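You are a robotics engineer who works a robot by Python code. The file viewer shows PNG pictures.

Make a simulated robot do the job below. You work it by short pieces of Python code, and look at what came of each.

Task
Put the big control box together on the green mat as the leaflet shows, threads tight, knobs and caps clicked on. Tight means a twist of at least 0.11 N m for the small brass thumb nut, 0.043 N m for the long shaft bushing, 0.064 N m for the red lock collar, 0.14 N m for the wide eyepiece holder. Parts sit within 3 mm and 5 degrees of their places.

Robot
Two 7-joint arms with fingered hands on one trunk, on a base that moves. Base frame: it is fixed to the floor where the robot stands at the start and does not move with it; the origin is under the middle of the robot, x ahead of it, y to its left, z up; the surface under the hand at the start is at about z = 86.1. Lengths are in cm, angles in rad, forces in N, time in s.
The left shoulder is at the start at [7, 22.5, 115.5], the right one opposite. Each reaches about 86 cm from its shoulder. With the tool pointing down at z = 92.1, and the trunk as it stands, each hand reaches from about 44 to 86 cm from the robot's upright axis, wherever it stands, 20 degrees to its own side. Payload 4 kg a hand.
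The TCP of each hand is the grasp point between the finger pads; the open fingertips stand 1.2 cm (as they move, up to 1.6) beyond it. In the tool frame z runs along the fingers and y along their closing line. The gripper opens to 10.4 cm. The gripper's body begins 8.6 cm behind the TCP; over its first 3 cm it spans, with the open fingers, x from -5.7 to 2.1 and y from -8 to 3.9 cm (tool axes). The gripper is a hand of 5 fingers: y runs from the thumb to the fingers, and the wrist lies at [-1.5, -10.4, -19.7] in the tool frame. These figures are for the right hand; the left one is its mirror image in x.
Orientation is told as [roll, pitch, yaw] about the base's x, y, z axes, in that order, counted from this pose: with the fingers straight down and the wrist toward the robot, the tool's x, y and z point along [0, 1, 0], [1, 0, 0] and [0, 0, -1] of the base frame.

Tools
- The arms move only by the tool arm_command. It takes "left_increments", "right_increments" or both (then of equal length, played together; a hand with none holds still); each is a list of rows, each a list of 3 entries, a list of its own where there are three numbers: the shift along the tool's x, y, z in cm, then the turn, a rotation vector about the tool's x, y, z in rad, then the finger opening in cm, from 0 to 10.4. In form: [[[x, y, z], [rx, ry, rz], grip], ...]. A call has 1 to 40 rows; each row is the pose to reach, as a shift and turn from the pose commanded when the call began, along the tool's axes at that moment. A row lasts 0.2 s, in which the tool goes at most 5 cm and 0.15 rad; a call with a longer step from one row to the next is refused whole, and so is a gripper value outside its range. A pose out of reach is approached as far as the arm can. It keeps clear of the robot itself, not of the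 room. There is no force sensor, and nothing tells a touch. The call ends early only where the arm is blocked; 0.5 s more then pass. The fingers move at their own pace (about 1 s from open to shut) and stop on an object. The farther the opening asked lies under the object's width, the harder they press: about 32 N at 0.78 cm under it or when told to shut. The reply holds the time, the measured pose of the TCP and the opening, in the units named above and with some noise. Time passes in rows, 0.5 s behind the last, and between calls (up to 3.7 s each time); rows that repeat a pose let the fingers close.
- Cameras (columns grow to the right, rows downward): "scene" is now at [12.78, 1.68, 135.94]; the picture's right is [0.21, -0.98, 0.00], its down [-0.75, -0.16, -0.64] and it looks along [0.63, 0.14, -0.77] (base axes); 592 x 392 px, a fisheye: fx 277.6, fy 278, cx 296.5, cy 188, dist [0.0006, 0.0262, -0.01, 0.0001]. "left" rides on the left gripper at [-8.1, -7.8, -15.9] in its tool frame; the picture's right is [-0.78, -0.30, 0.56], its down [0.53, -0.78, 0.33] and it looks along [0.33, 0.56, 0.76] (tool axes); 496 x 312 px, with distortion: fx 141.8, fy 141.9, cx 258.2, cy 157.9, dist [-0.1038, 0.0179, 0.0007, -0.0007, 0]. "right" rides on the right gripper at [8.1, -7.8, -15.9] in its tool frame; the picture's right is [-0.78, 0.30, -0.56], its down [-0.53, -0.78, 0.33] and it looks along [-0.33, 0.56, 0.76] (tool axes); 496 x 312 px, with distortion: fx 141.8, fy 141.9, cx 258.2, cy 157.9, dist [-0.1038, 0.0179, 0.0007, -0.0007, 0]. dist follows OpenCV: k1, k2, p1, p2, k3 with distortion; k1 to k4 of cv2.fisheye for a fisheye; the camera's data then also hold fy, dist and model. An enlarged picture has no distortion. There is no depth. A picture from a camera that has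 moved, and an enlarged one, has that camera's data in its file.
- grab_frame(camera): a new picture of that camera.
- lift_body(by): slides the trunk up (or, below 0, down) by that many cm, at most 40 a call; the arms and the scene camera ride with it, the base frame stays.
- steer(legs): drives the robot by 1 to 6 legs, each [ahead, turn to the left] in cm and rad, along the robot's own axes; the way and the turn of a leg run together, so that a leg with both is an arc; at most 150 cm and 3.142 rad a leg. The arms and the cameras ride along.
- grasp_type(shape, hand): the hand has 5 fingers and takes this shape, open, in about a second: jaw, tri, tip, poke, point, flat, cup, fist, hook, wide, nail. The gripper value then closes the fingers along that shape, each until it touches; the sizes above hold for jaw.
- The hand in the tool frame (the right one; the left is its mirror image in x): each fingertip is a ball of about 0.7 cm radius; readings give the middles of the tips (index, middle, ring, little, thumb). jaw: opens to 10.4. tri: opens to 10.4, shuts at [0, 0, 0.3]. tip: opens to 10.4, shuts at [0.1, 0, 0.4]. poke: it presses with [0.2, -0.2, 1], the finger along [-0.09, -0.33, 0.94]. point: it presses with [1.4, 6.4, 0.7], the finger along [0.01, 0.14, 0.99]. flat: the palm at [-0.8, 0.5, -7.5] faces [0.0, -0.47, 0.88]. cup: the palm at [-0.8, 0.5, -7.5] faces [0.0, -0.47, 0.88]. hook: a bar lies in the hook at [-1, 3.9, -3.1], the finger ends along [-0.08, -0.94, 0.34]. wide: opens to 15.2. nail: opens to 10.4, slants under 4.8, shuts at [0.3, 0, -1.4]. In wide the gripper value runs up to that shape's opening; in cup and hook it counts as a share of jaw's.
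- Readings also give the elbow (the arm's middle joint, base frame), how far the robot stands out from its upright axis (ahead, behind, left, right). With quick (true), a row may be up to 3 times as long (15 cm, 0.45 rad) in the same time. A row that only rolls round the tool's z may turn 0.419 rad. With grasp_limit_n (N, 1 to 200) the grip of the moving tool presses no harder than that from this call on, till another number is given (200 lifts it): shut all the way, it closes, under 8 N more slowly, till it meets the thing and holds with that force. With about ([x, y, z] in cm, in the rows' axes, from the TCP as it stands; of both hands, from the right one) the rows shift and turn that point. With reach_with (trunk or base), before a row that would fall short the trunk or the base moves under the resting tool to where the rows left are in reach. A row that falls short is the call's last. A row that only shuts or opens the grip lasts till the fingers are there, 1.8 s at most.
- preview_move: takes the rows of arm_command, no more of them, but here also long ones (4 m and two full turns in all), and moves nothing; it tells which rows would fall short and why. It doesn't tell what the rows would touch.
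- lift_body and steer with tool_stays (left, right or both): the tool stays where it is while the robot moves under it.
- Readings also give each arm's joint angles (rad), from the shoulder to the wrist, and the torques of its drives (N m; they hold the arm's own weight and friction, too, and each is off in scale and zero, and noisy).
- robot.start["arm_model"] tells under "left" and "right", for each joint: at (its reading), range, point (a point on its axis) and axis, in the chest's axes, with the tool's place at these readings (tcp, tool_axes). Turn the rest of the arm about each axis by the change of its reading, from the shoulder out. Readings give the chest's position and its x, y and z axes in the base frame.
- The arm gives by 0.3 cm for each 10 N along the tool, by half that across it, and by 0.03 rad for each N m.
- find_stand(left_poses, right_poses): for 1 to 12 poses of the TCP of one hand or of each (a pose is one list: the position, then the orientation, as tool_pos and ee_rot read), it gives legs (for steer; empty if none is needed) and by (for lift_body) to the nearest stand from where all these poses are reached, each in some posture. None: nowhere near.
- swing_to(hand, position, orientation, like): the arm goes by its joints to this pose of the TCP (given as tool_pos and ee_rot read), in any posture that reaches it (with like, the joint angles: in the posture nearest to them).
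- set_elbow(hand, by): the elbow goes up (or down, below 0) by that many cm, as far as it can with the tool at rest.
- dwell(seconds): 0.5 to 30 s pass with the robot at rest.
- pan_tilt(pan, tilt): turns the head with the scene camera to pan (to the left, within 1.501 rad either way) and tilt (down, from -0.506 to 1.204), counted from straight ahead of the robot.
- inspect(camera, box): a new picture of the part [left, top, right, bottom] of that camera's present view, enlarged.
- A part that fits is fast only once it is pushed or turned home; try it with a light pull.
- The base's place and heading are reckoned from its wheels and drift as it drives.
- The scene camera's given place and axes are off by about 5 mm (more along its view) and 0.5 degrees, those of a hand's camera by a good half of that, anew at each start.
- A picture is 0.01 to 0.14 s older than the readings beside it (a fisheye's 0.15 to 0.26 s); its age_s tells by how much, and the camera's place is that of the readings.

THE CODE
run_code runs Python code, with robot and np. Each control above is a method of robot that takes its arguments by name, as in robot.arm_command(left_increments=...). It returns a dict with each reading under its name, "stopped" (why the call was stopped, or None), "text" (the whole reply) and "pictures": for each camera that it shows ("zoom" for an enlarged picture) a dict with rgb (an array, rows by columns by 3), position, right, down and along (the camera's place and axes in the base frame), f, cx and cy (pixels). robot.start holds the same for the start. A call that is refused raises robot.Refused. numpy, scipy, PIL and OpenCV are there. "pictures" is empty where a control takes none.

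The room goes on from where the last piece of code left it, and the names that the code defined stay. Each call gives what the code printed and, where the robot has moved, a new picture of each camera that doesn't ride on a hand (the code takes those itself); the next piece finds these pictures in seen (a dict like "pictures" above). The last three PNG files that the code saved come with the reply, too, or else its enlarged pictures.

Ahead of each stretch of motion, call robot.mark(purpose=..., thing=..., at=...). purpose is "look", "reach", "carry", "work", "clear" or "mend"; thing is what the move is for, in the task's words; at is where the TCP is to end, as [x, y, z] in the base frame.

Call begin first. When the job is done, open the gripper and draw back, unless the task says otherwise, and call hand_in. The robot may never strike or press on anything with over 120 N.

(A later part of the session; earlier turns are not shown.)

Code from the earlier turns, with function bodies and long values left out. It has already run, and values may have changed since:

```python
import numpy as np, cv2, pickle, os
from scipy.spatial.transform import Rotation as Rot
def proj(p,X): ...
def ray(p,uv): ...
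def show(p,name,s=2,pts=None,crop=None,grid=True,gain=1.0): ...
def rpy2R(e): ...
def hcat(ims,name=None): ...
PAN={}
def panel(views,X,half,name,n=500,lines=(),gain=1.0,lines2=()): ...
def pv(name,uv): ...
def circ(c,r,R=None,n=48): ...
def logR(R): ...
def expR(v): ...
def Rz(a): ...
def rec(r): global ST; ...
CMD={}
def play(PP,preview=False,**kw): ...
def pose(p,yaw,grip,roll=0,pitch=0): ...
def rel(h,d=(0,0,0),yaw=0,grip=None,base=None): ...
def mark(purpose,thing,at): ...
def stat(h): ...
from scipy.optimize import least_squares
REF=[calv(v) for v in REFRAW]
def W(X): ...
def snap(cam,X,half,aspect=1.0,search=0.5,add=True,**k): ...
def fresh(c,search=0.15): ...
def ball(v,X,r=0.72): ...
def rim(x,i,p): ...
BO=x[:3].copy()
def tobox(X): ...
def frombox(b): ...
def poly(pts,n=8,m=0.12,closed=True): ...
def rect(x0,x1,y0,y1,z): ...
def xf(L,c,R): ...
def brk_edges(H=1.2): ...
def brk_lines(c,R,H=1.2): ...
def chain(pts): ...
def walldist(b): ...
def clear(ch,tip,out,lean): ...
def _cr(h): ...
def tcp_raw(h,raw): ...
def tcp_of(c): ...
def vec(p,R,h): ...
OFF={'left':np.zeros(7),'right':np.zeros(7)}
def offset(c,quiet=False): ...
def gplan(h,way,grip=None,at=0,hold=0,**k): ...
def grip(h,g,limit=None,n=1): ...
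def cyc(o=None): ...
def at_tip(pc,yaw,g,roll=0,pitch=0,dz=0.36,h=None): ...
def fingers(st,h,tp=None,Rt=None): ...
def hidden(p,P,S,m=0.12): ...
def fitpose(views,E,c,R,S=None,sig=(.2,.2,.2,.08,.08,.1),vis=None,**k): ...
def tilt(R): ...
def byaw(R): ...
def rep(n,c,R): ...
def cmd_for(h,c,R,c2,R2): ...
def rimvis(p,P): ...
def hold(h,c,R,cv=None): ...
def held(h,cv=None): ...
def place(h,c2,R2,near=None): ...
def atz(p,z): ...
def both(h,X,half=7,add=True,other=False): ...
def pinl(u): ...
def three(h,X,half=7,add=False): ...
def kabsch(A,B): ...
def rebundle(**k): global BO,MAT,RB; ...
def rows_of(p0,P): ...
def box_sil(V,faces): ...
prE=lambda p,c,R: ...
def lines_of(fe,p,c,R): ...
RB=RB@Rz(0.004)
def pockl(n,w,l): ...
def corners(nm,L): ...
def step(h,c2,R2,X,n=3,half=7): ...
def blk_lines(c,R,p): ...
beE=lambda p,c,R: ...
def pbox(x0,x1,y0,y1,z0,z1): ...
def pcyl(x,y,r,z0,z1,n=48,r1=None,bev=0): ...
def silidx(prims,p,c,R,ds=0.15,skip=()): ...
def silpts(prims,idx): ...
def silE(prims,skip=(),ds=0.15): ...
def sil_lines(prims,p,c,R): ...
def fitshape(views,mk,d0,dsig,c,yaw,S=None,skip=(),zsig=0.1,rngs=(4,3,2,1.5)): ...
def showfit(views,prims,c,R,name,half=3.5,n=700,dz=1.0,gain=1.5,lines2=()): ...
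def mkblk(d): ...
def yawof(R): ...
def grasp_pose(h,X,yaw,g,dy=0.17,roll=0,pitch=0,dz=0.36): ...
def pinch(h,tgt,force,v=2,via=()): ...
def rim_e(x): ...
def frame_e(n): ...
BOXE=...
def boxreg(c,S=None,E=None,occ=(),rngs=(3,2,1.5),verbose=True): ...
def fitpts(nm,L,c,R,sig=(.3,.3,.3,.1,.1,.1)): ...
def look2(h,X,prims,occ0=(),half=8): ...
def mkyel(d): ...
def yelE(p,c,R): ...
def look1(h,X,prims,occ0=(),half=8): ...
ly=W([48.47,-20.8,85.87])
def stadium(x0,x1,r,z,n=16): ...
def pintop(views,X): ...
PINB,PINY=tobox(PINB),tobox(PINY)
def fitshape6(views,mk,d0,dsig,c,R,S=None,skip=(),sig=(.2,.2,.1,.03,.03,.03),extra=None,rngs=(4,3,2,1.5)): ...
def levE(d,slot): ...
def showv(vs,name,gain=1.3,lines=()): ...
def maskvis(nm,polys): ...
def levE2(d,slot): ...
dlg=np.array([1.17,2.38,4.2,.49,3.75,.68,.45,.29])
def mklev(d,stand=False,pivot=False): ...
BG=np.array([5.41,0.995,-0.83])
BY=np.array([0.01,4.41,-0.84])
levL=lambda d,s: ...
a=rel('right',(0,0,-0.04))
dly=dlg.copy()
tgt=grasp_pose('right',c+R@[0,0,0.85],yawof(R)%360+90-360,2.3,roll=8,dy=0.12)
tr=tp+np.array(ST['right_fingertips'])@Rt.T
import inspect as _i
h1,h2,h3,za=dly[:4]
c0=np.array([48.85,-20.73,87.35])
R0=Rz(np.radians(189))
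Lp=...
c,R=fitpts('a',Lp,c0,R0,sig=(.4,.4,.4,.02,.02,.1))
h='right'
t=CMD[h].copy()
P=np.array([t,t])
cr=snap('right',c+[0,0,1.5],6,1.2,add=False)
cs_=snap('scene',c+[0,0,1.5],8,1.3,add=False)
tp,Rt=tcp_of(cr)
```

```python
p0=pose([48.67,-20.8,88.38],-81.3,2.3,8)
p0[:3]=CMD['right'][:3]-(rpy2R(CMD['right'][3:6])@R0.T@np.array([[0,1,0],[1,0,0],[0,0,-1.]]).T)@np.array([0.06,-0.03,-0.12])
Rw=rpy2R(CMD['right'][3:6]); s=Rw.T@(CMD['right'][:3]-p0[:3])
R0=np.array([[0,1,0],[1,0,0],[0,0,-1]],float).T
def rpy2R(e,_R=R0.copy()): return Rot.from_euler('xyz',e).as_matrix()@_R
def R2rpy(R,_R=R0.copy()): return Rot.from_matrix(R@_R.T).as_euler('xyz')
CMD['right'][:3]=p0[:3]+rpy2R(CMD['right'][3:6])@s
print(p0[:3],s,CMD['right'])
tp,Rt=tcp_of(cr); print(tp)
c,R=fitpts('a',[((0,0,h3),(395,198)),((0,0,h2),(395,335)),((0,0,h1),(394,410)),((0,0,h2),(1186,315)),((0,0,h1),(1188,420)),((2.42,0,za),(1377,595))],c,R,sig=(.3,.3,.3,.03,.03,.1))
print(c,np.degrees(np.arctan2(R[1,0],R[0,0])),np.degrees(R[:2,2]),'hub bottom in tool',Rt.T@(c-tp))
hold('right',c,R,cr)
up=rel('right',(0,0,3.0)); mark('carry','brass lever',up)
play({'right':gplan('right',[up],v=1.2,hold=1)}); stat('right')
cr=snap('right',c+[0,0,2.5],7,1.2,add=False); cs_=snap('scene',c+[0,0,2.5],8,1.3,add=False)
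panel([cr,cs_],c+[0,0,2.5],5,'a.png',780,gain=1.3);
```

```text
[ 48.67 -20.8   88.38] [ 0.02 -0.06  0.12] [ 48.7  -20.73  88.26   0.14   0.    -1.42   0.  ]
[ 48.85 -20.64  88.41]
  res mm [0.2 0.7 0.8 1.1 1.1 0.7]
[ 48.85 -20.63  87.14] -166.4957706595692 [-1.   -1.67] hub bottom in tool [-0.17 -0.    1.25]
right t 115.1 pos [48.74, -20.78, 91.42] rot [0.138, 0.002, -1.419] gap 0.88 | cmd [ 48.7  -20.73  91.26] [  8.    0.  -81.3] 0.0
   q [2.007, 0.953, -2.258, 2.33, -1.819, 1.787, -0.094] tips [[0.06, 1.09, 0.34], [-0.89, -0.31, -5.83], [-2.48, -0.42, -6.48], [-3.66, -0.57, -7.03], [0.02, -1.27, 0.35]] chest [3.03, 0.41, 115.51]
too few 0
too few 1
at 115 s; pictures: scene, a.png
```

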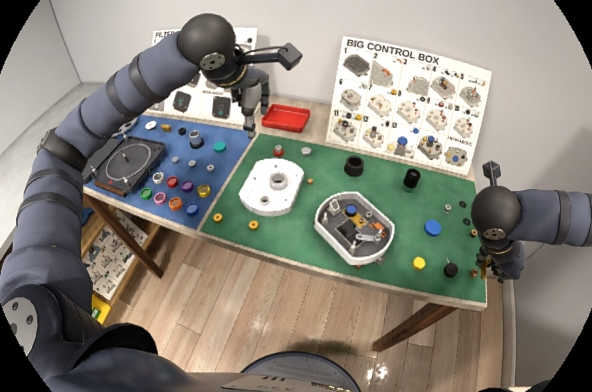

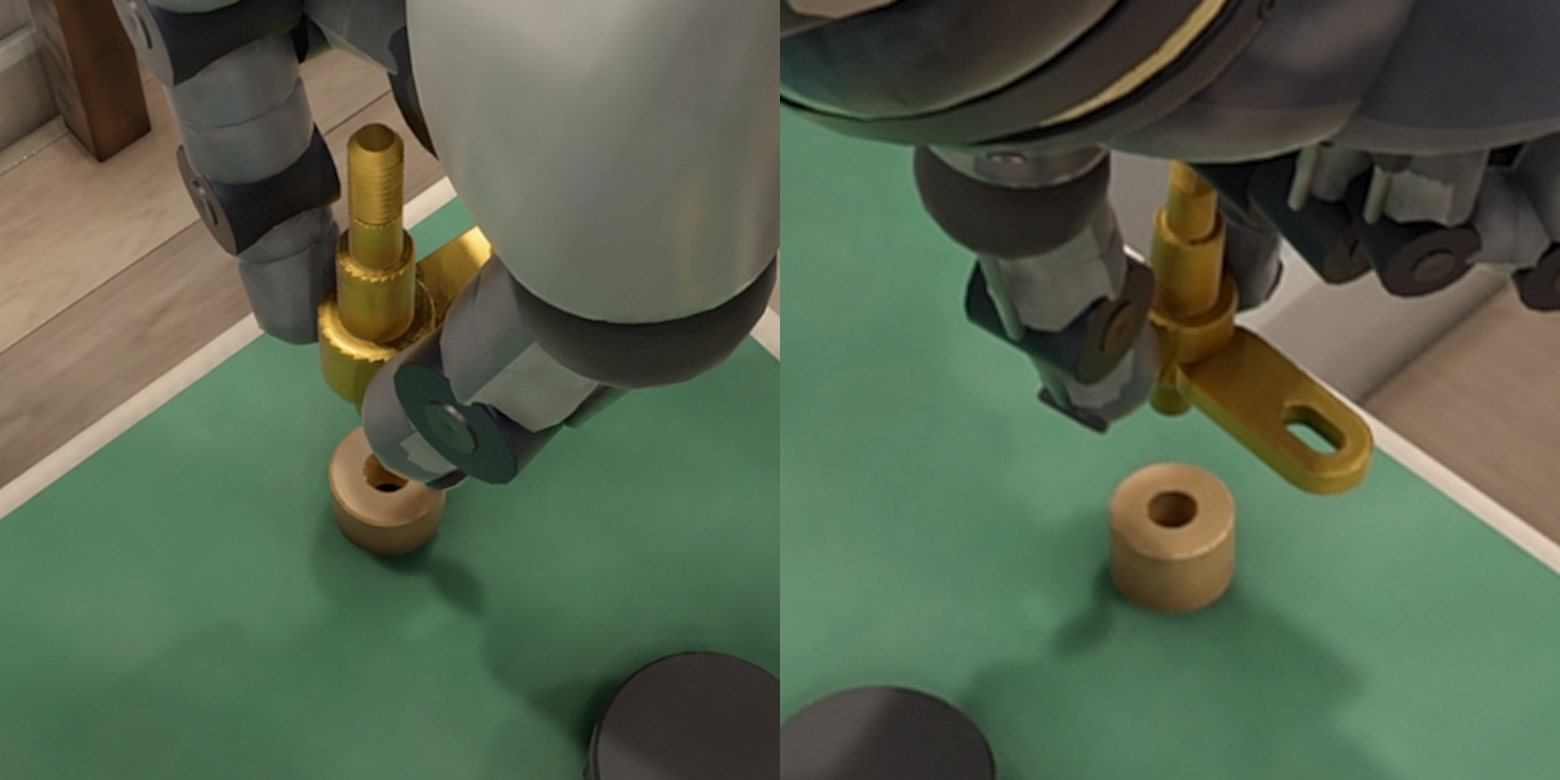

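```python
tp,Rt=tcp_of(cr); c,R=held('right',cr)
c,R=fitpts('a',[((0,0,h3),(376,137)),((0,0,h2),(376,250)),((0,0,h1),(375,315)),((0,0,h2),(1190,228)),((0,0,h1),(1187,310)),((0,0,-.8),(1170,400)),((2.42,0,za),(1315,430))],c,R,sig=(.3,.3,.3,.1,.1,.1))
print(c,np.degrees(np.arctan2(R[1,0],R[0,0])),np.degrees(R[:2,2]),'hub bottom in tool',Rt.T@(c-tp))
hold('right',c,R,cr)
print(BY,PINY,BG)
yY=np.arctan2(*(np.array(PINY)-np.array(BY))[1::-1]); RY=RB@Rz(yY); print(np.degrees(yY),np.linalg.norm((np.array(PINY)-np.array(BY))[:2]))
cY=frombox(BY)
OFF['right']=np.array([.2,-.15,-.05,0,0,0,0])
tg=place('right',cY+[0,0,2.2],RY,near=-116); print(tg[:3],np.degrees(tg[3:6]))
print(play({'right':gplan('right',[atz(CMD['right'],96),atz(tg,96.5),tg])},preview=True))
hcat([panel([v],c+[0,0,1.5],3.5,None,780,lines=sil_lines(mklev(dly,pivot=True),v,c,R),gain=1.3) for v in (cr,cs_)],'b.png')
vs=snap('scene',BO,10,1.2,add=False); vl=snap('left',BO,10,1.2,add=False)
panel([vs,vl],BO+[0,0,-.5],8,'c.png',780,gain=1.3);
```

```text
res mm [0.6 0.1 0.4 0.5 1.8 0.4 1.2]
[ 48.93 -20.76  90.07] -169.06471055207996 [-2.82 -5.31] hub bottom in tool [-0.22 -0.04  1.2 ]
[ 0.01  4.41 -0.84] [0.05 2.04 0.05] [ 5.41  0.99 -0.83]
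-89.08155021372302 2.375007299295915
[51.44  6.25 92.74] [   4.32   -4.56 -116.69]
every row is in reach
right fingertips at the last pose, as now bent (base frame): [[51.1, 5.1, 92.4], [50.7, 7.4, 98.4], [49.2, 8.4, 99.0], [48.2, 9.1, 99.4], [52.0, 7.3, 92.3]]
scene 5 features 5 near; dx [ 0.03 -0.03 -0.08] mrad [ 0.  -0.7 -1.7] median px 0.15
left 7 features 7 near; dx [ 0.01  0.15 -0.01] mrad [ 0.6 -1.3 -1.2] median px 0.27
at 115 s; pictures: scene, b.png, c.png
```

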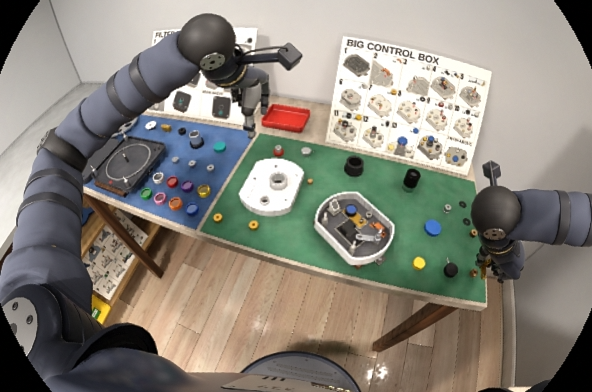

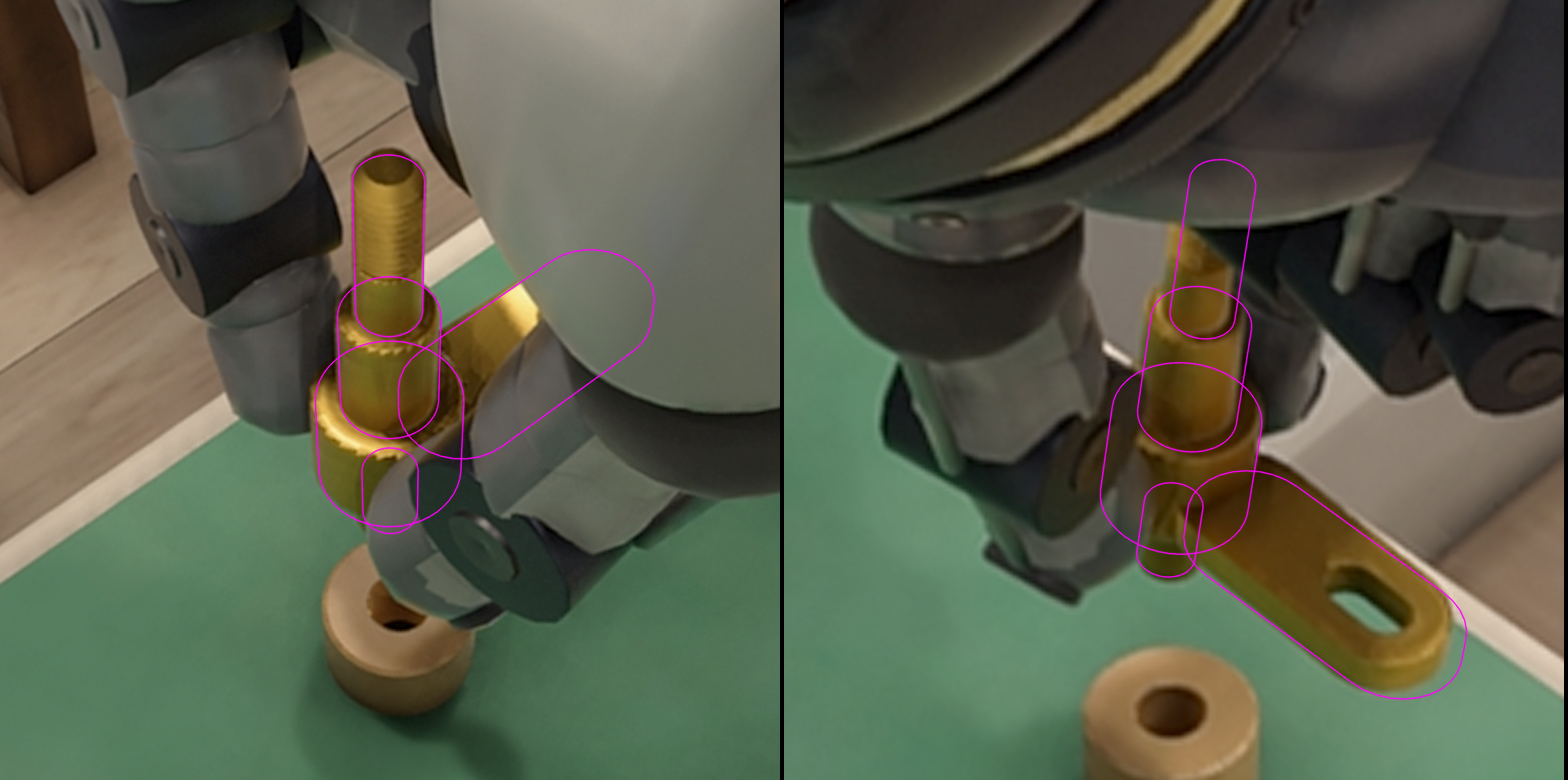

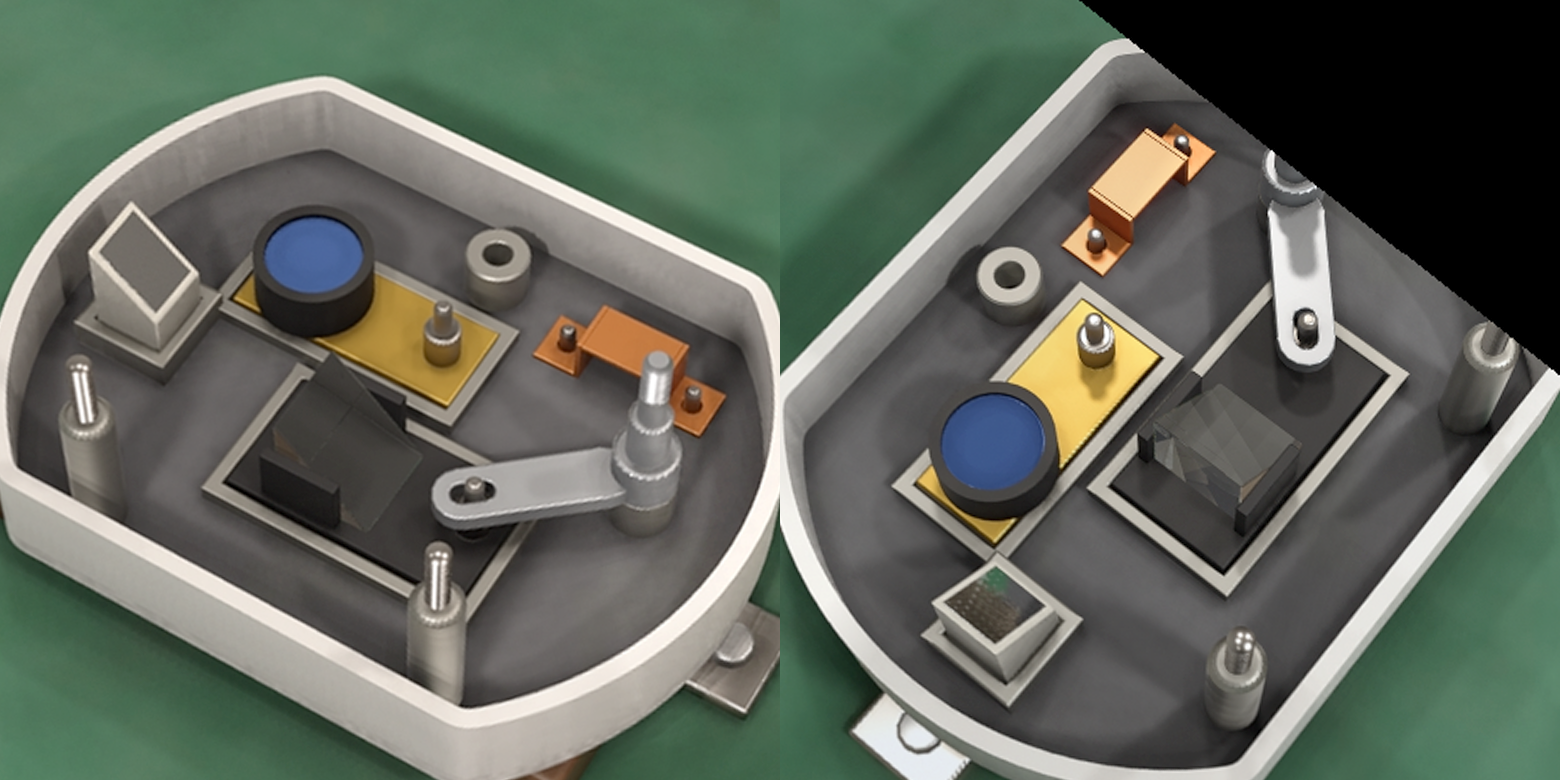

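```python
R=expR(np.radians([-3.5,0,0]))@R; hold('right',c,R,cr)
tg=place('right',cY+[0,0,2.0],RY,near=-116); print(tg[:3],np.degrees(tg[3:6]))
mark('carry','brass lever',place('right',cY,RY,near=-116))
play({'right':gplan('right',[atz(CMD['right'],97),atz(tg,97),tg],hold=2,rnd=3)}); stat('right')
PR=mklev(dly,pivot=True)
a,b,c,R,S=look2('right',cY+[0,0,2],PR)
vl=boxreg(snap('left',cY+[0,0,2],9,1.2,add=False),S,occ=[V@R.T+c for V in PR])
panel([a,b,vl],cY+[0,0,2.6],3.8,'a.png',620,gain=1.3,lines2=[circ(cY,.3),[frombox(PINY)]]);
```

```text
[51.4   6.19 92.54] [   4.86   -1.11 -116.89]
right t 118.1 pos [51.59, 6.1, 92.41] rot [0.088, -0.019, -2.04] gap 0.93 | cmd [51.4   6.19 92.54] [   4.9   -1.1 -116.9] 0.0
   q [1.838, 0.04, -2.098, 1.325, -1.042, 1.824, 0.309] tips [[0.14, 1.02, 0.38], [-0.89, -0.31, -5.83], [-2.39, -0.3, -6.52], [-3.66, -0.57, -7.03], [0.2, -1.31, 0.23]] chest [3.0, 0.37, 115.58]
too few 2
scene 3 features 3 near; dx [ 0.01 -0.04 -0.07] mrad [ 0.9 -0.6 -1.5] median px 0.31
  boxreg right 102 of 379 dx [ 0.15  0.48 -0.3 ] [-14.67  14.79  14.66] shift at box px [-1.1   1.72]
  boxreg scene 343 of 528 dx [-0.06 -0.03  0.02] [-0.26 -0.66  1.52] shift at box px [ 0.29 -0.17]
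right seen-cmd [ 0.35  0.09 -0.12] [-0.18 -1.15  0.85]  raw-cmd [ 0.37 -0.03 -0.02] [ 0.2  -0.02 -0.01]
pred box pos [-0.24  4.44  1.09] yaw -88.24 lean (u,v) deg [-1.15  0.19]
too few 1
  boxreg left 142 of 490 dx [0.09 0.02 0.01] [-0.08  3.39 -1.24] shift at box px [-0.97 -0.83]
at 118 s; pictures: scene, a.png
```

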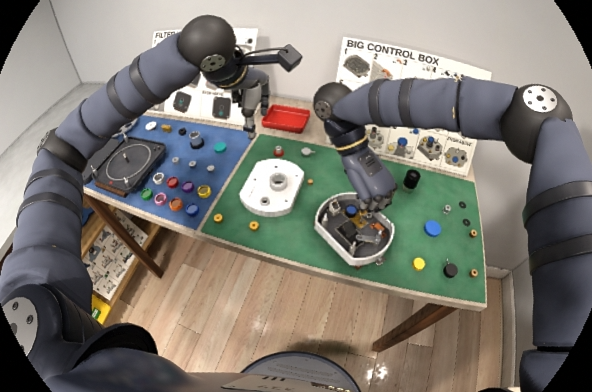

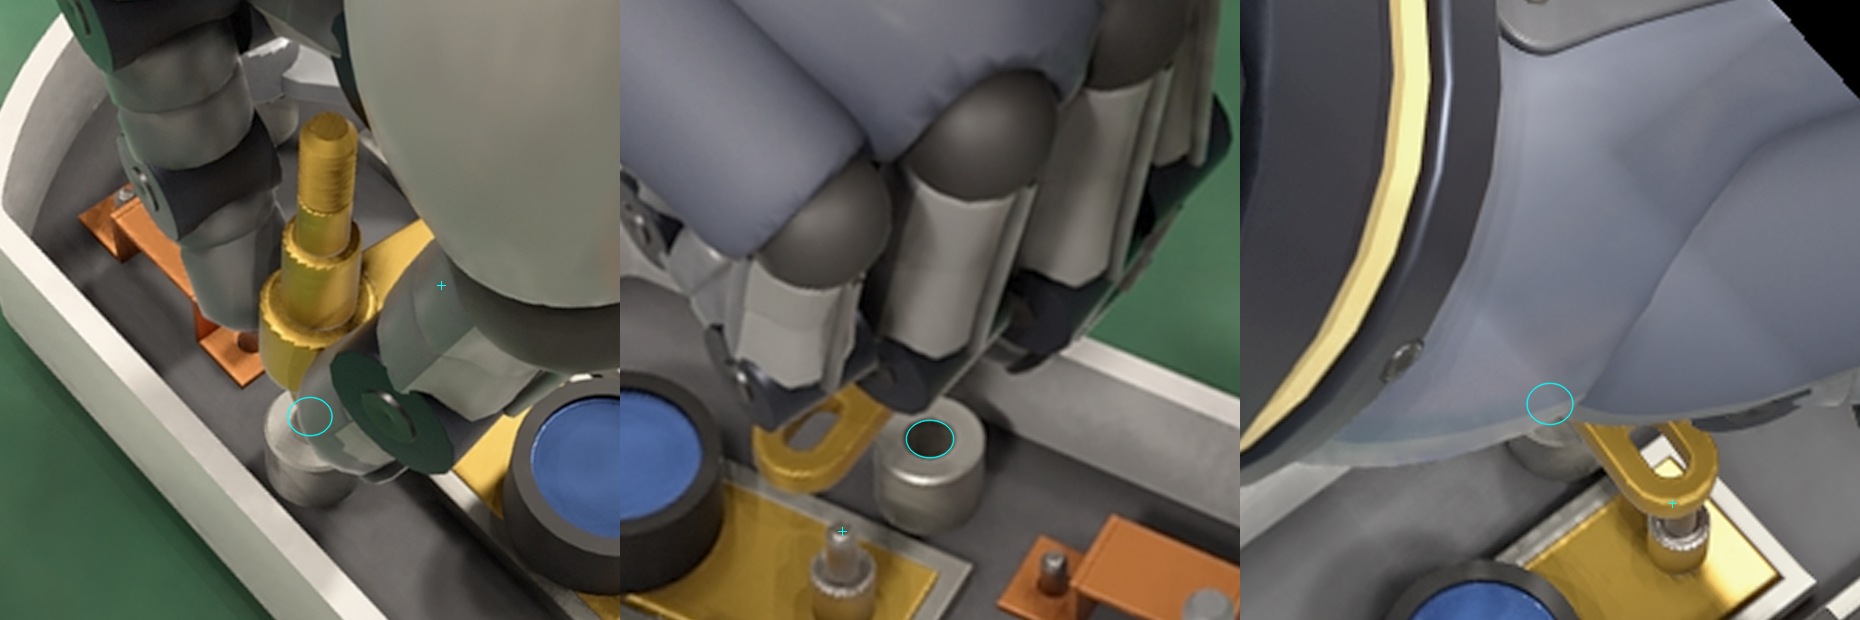

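```python
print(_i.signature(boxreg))
a=snap('right',BO+[2,0,0],16,1.3,add=False); 
vl=snap('left',BO+[0,6,-2],15,1.3,add=False)
S=fingers(ST,'right',*tcp_of(a)); offset(a); c,R=held('right',a); rep('pred',c,R)
print(list(a['obs'] or []))
show(a,'b.png',1)
LB=[circ(cY,.3),circ(cY,.7),[frombox(PINY)]]+[frombox(np.array([[u,v,0] for u,v in [(-5.37,6.22),(5.37,6.22)]]))]+[frombox(np.array([[u,v,0] for u,v in [(-5.37,5.8),(5.37,5.8)]]))]
panel([a,b,vl],cY+[0,0,2.0],3.8,'a.png',620,gain=1.3,lines2=LB);
```

```text
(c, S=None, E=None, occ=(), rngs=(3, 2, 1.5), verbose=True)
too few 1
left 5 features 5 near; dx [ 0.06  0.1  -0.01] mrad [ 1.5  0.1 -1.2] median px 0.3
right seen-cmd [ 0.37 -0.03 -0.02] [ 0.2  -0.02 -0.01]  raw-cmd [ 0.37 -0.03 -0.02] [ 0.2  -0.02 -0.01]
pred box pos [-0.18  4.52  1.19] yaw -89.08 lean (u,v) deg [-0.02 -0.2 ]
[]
at 118 s; pictures: b.png, a.png
```

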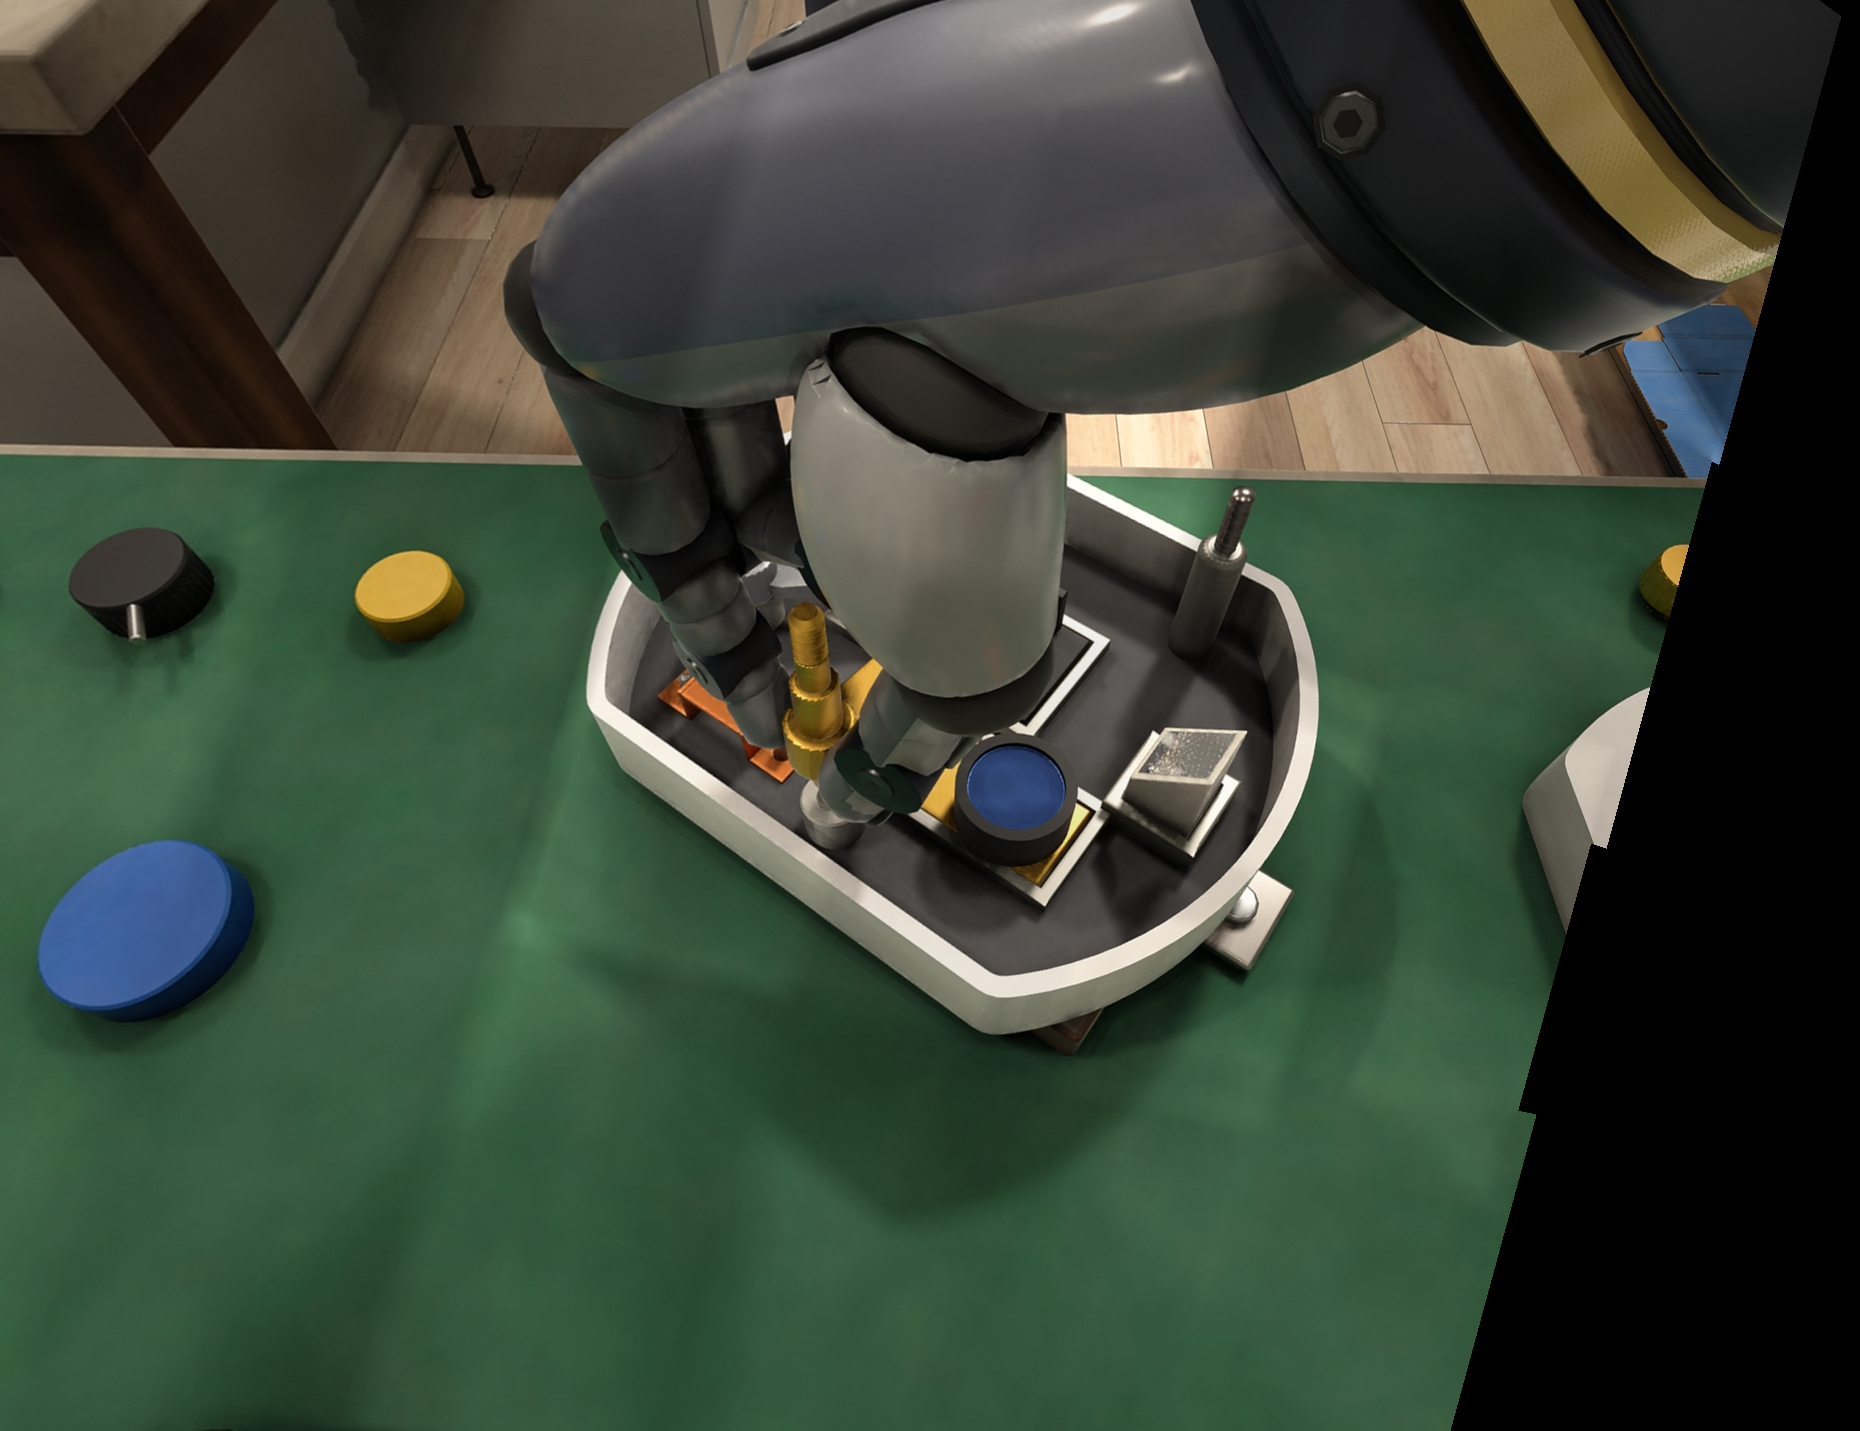

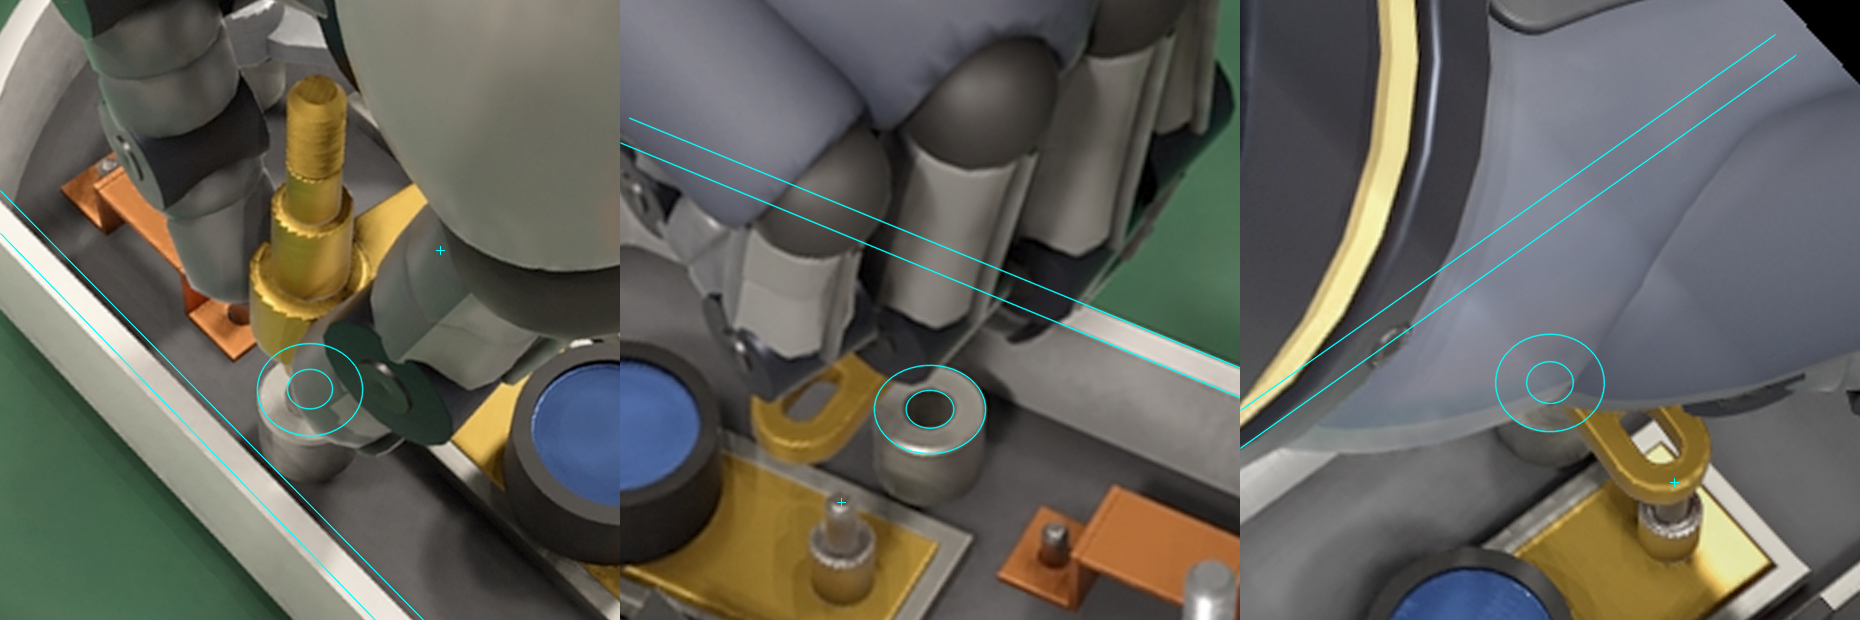

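```python
cl=[((0,0,h3),(316,88)),((0,0,h2),(312,205)),((0,0,h1),(308,272))]
qs=[(m,)+(proj(a,pv('a',uv)[0]['position']+30*ray(*pv('a',uv))),) for m,uv in cl]
c,R=held('right',a)
a2=boxreg(a,S,occ=[V@R.T+c for V in PR],rngs=(8,5,3,2,1.5)); offset(a2); c,R=held('right',a2); rep('pred',c,R)
b2=b; 
vs,n=PAN['a']
def fitobs(O,c,R,sig=(.3,.3,.3,.1,.1,.1)):
    sig=np.array(sig)
    def f(x): return np.r_[np.concatenate([(proj(v,c+x[:3]+expR(x[3:])@R@np.array(m,float))-q)/v['f']*np.linalg.norm(c-v['position'])/0.02 for m,v,q in O]),x/sig]
    s=least_squares(f,np.zeros(6),x_scale=sig); print('  res mm',(np.linalg.norm(s.fun[:-6].reshape(-1,2),axis=1)*.2).round(1))
    return c+s.x[:3],expR(s.x[3:])@R
O=[(m,a2,q) for m,q in qs]+[((2.42,0,za),)+pv('a',(812,392)),((2.42,0,za),)+pv('a',(1650,432))]
c,R=fitobs(O,c,R); rep('fit',c,R)
hcat([panel([v],cY+[0,0,2.0],3.8,None,620,lines=sil_lines(PR,v,c,R)+[stadium(2.42-.25,2.42+.25,.25,za)@R.T+c],lines2=LB,gain=1.3) for v in (a2,b,vl)],'b.png')
```

```text
boxreg right 228 of 379 dx [-0.15 -0.05 -0.04] [ 0.16 -0.79 -0.36] shift at box px [0.83 3.8 ]
right seen-cmd [ 0.23 -0.07 -0.06] [ 0.24  0.01 -0.03]  raw-cmd [ 0.37 -0.03 -0.02] [ 0.2  -0.02 -0.01]
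pred box pos [-0.07  4.41  1.15] yaw -89.1 lean (u,v) deg [ 0.   -0.24]
  res mm [0.2 0.2 0.5 0.4 0.4]
fit box pos [-0.22  4.6   1.44] yaw -93.48 lean (u,v) deg [ 1.63 -2.43]
at 118 s; pictures: b.png
```

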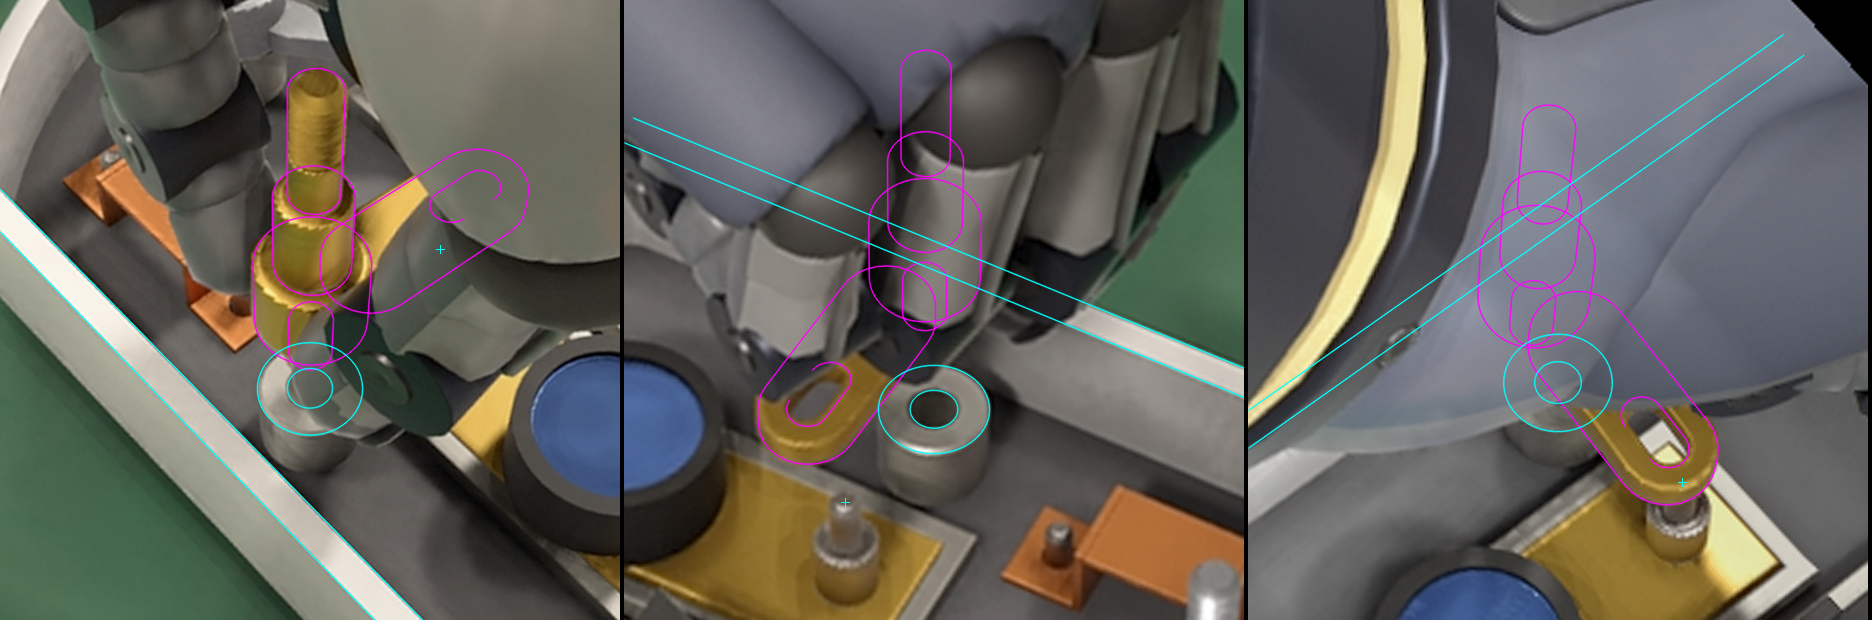

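```python
hold('right',c,R,a2)
tg=place('right',cY+[0,0,1.05],RY,near=-116); print(tg[:3],np.degrees(tg[3:6]))
play({'right':gplan('right',[tg],v=1.0,hold=2)}); stat('right')
def look3(X,PRm,h='right',other='left'):
    a=snap(h,BO+[2,0,0],13,1.2,add=False); b=snap('scene',BO,10,1.3,add=False); vl=snap(other,BO+[0,3,-1],12,1.2,add=False)
    c,R=held(h,a); S=fingers(ST,h,*tcp_of(a)); occ=[V@R.T+c for V in PRm]
    a=boxreg(a,S,occ=occ,rngs=(8,5,3,2,1.5)); b=boxreg(b,S,occ=occ); vl=boxreg(vl,S,occ=occ); offset(a); c,R=held(h,a); rep('pred',c,R)
    return a,b,vl,c,R,S
a,b,vl,c,R,S=look3(cY,PR)
LL=lambda v:sil_lines(PR,v,c,R)+[stadium(2.42-.25,2.42+.25,.25,za)@R.T+c]
panel([a,b,vl],cY+[0,0,1.5],3.4,'a.png',620,gain=1.3)
hcat([panel([v],cY+[0,0,1.5],3.4,None,620,lines=LL(v),lines2=LB,gain=1.3) for v in (a,b,vl)],'b.png')
```

```text
[51.19  6.06 91.32] [   2.48   -2.81 -112.45]
right t 119.2 pos [51.06, 6.12, 91.3] rot [0.045, -0.051, -1.961] gap 0.94 | cmd [51.19  6.06 91.32] [   2.5   -2.8 -112.4] 0.0
   q [1.808, 0.028, -2.101, 1.312, -1.065, 1.838, 0.223] tips [[0.14, 1.02, 0.38], [-0.89, -0.31, -5.83], [-2.39, -0.3, -6.52], [-3.66, -0.57, -7.03], [0.03, -1.28, 0.33]] chest [2.98, 0.38, 115.58]
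too few 2
scene 3 features 3 near; dx [ 0.04 -0.04 -0.09] mrad [ 0.6 -0.8 -1.5] median px 0.27
too few 2
  boxreg right 232 of 406 dx [-0.11  0.11 -0.04] [ 0.45 -1.13 -0.28] shift at box px [-5.97  0.26]
  boxreg scene 352 of 498 dx [-0.01 -0.1   0.08] [0.84 0.81 2.07] shift at box px [ 0.26 -0.21]
  boxreg left 187 of 481 dx [-0.04 -0.04 -0.09] [ 1.58 -1.14 -1.77] shift at box px [-0.59 -1.45]
right seen-cmd [ 0.08  0.01 -0.  ] [ 0.05 -0.11 -0.  ]  raw-cmd [ 0.17 -0.11  0.06] [ 0.   -0.15  0.02]
pred box pos [0.   4.24 0.27] yaw -89.06 lean (u,v) deg [-0.13  0.18]
at 119 s; pictures: scene, a.png, b.png
```

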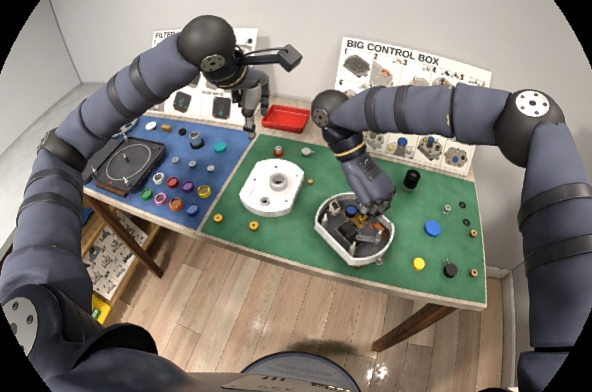

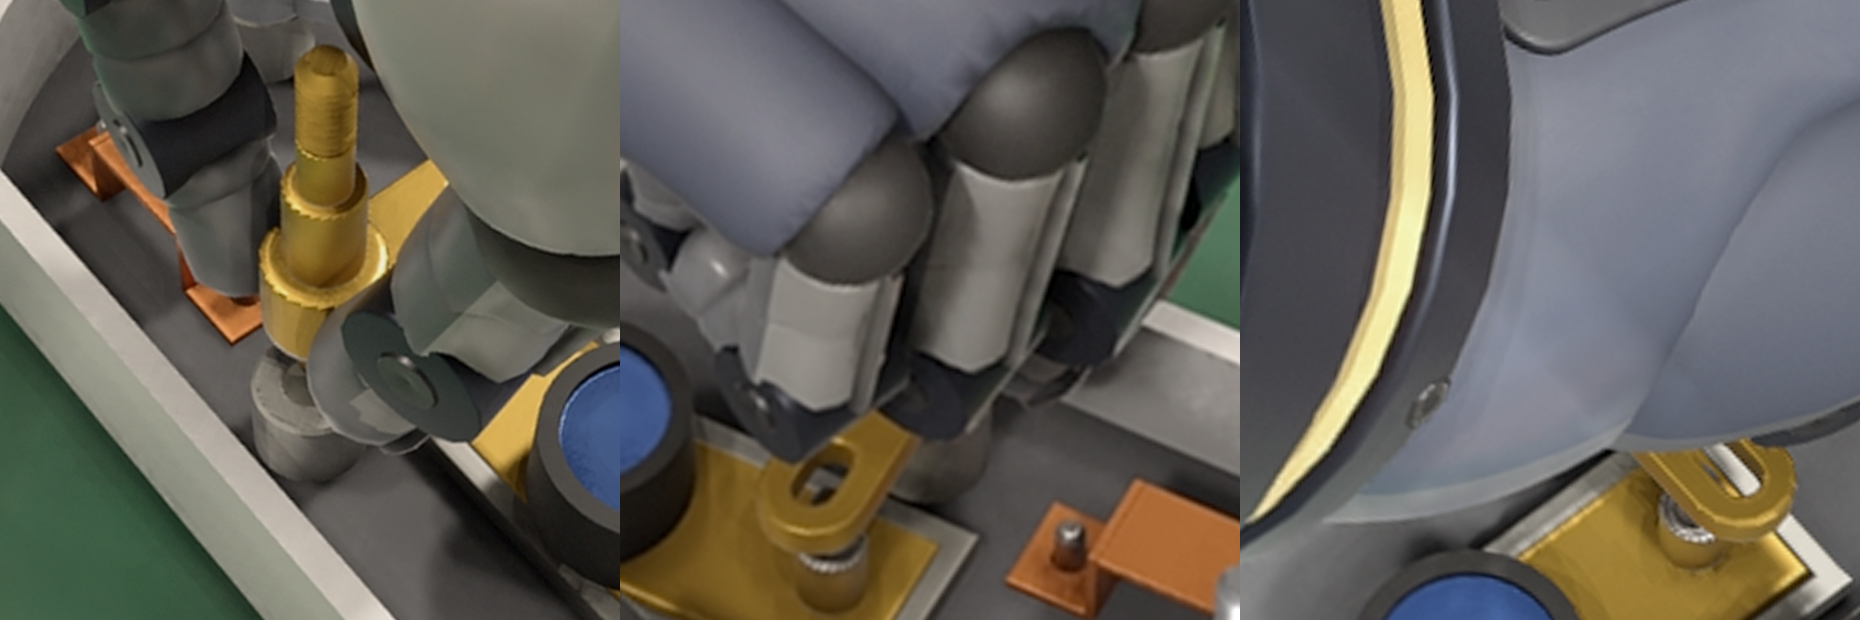

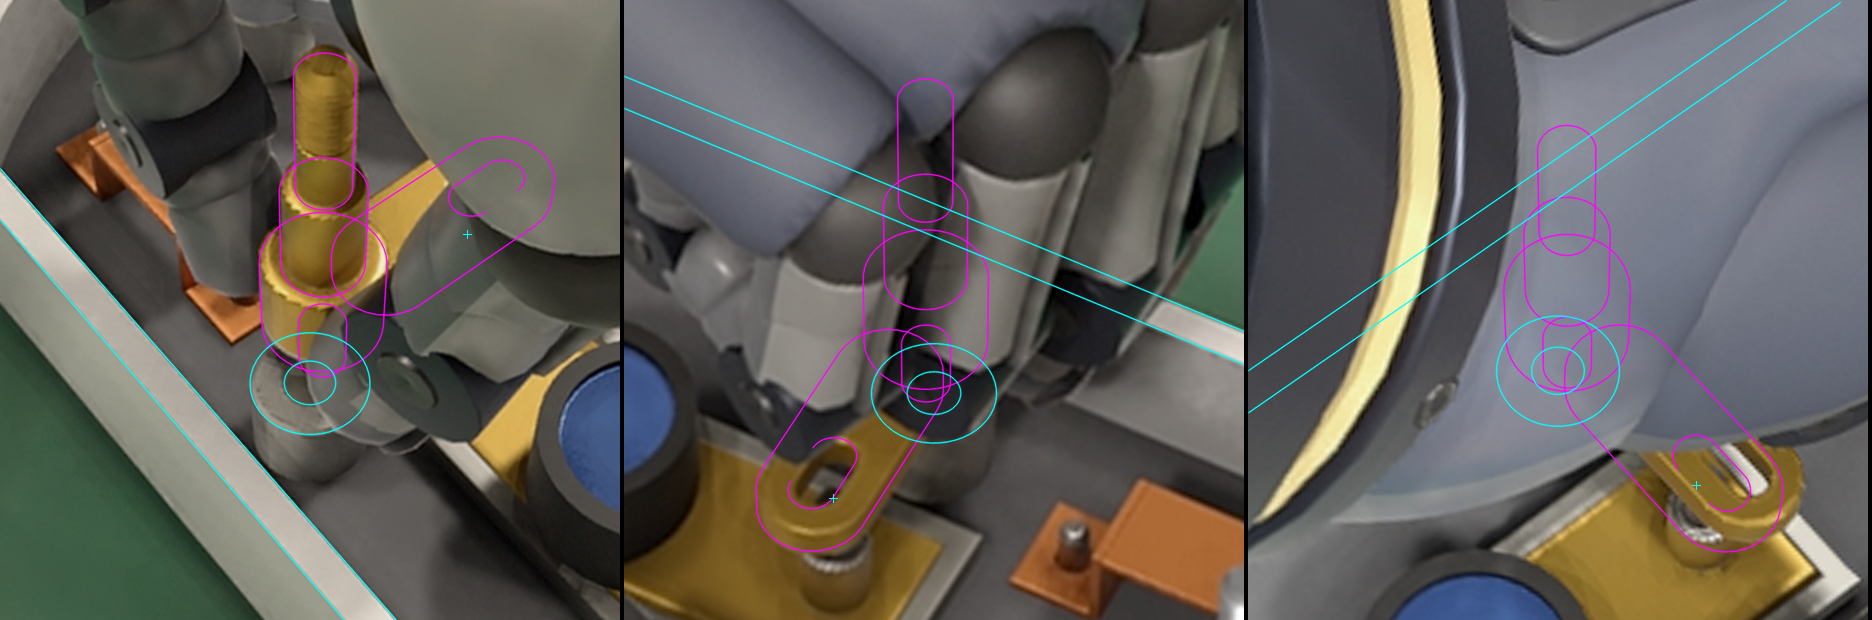

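```python
vl=snap('left',BO+[0,6,-2],15,1.3,add=False)
occ=[V@R.T+c for V in PR]
vl2=boxreg(vl,S,occ=occ,rngs=(6,4,3,2,1.5))
E_=BOXE[0] if isinstance(BOXE,(list,tuple)) else BOXE
print(type(BOXE),np.shape(E_),E_[:2])
pts=[[p] for p in (frombox(E_) if abs(E_[:,2]).max()<20 else E_)[::3]]
panel([vl,vl2],BO+[0,2,-1],6.5,'b.png',900,gain=1.3,lines2=pts,lines=LL(vl));
```

```text
left 6 features 6 near; dx [ 0.09  0.09 -0.01] mrad [ 2.2  1.  -1.2] median px 0.36
  boxreg left 288 of 480 dx [ 0.02  0.03 -0.01] [-0.55  0.57 -0.61] shift at box px [ 0.04 -0.38]
<class 'list'> (572, 3) [[ 6.   -5.61 -0.  ]
 [ 6.28 -5.3  -0.  ]]
at 119 s; pictures: b.png
```

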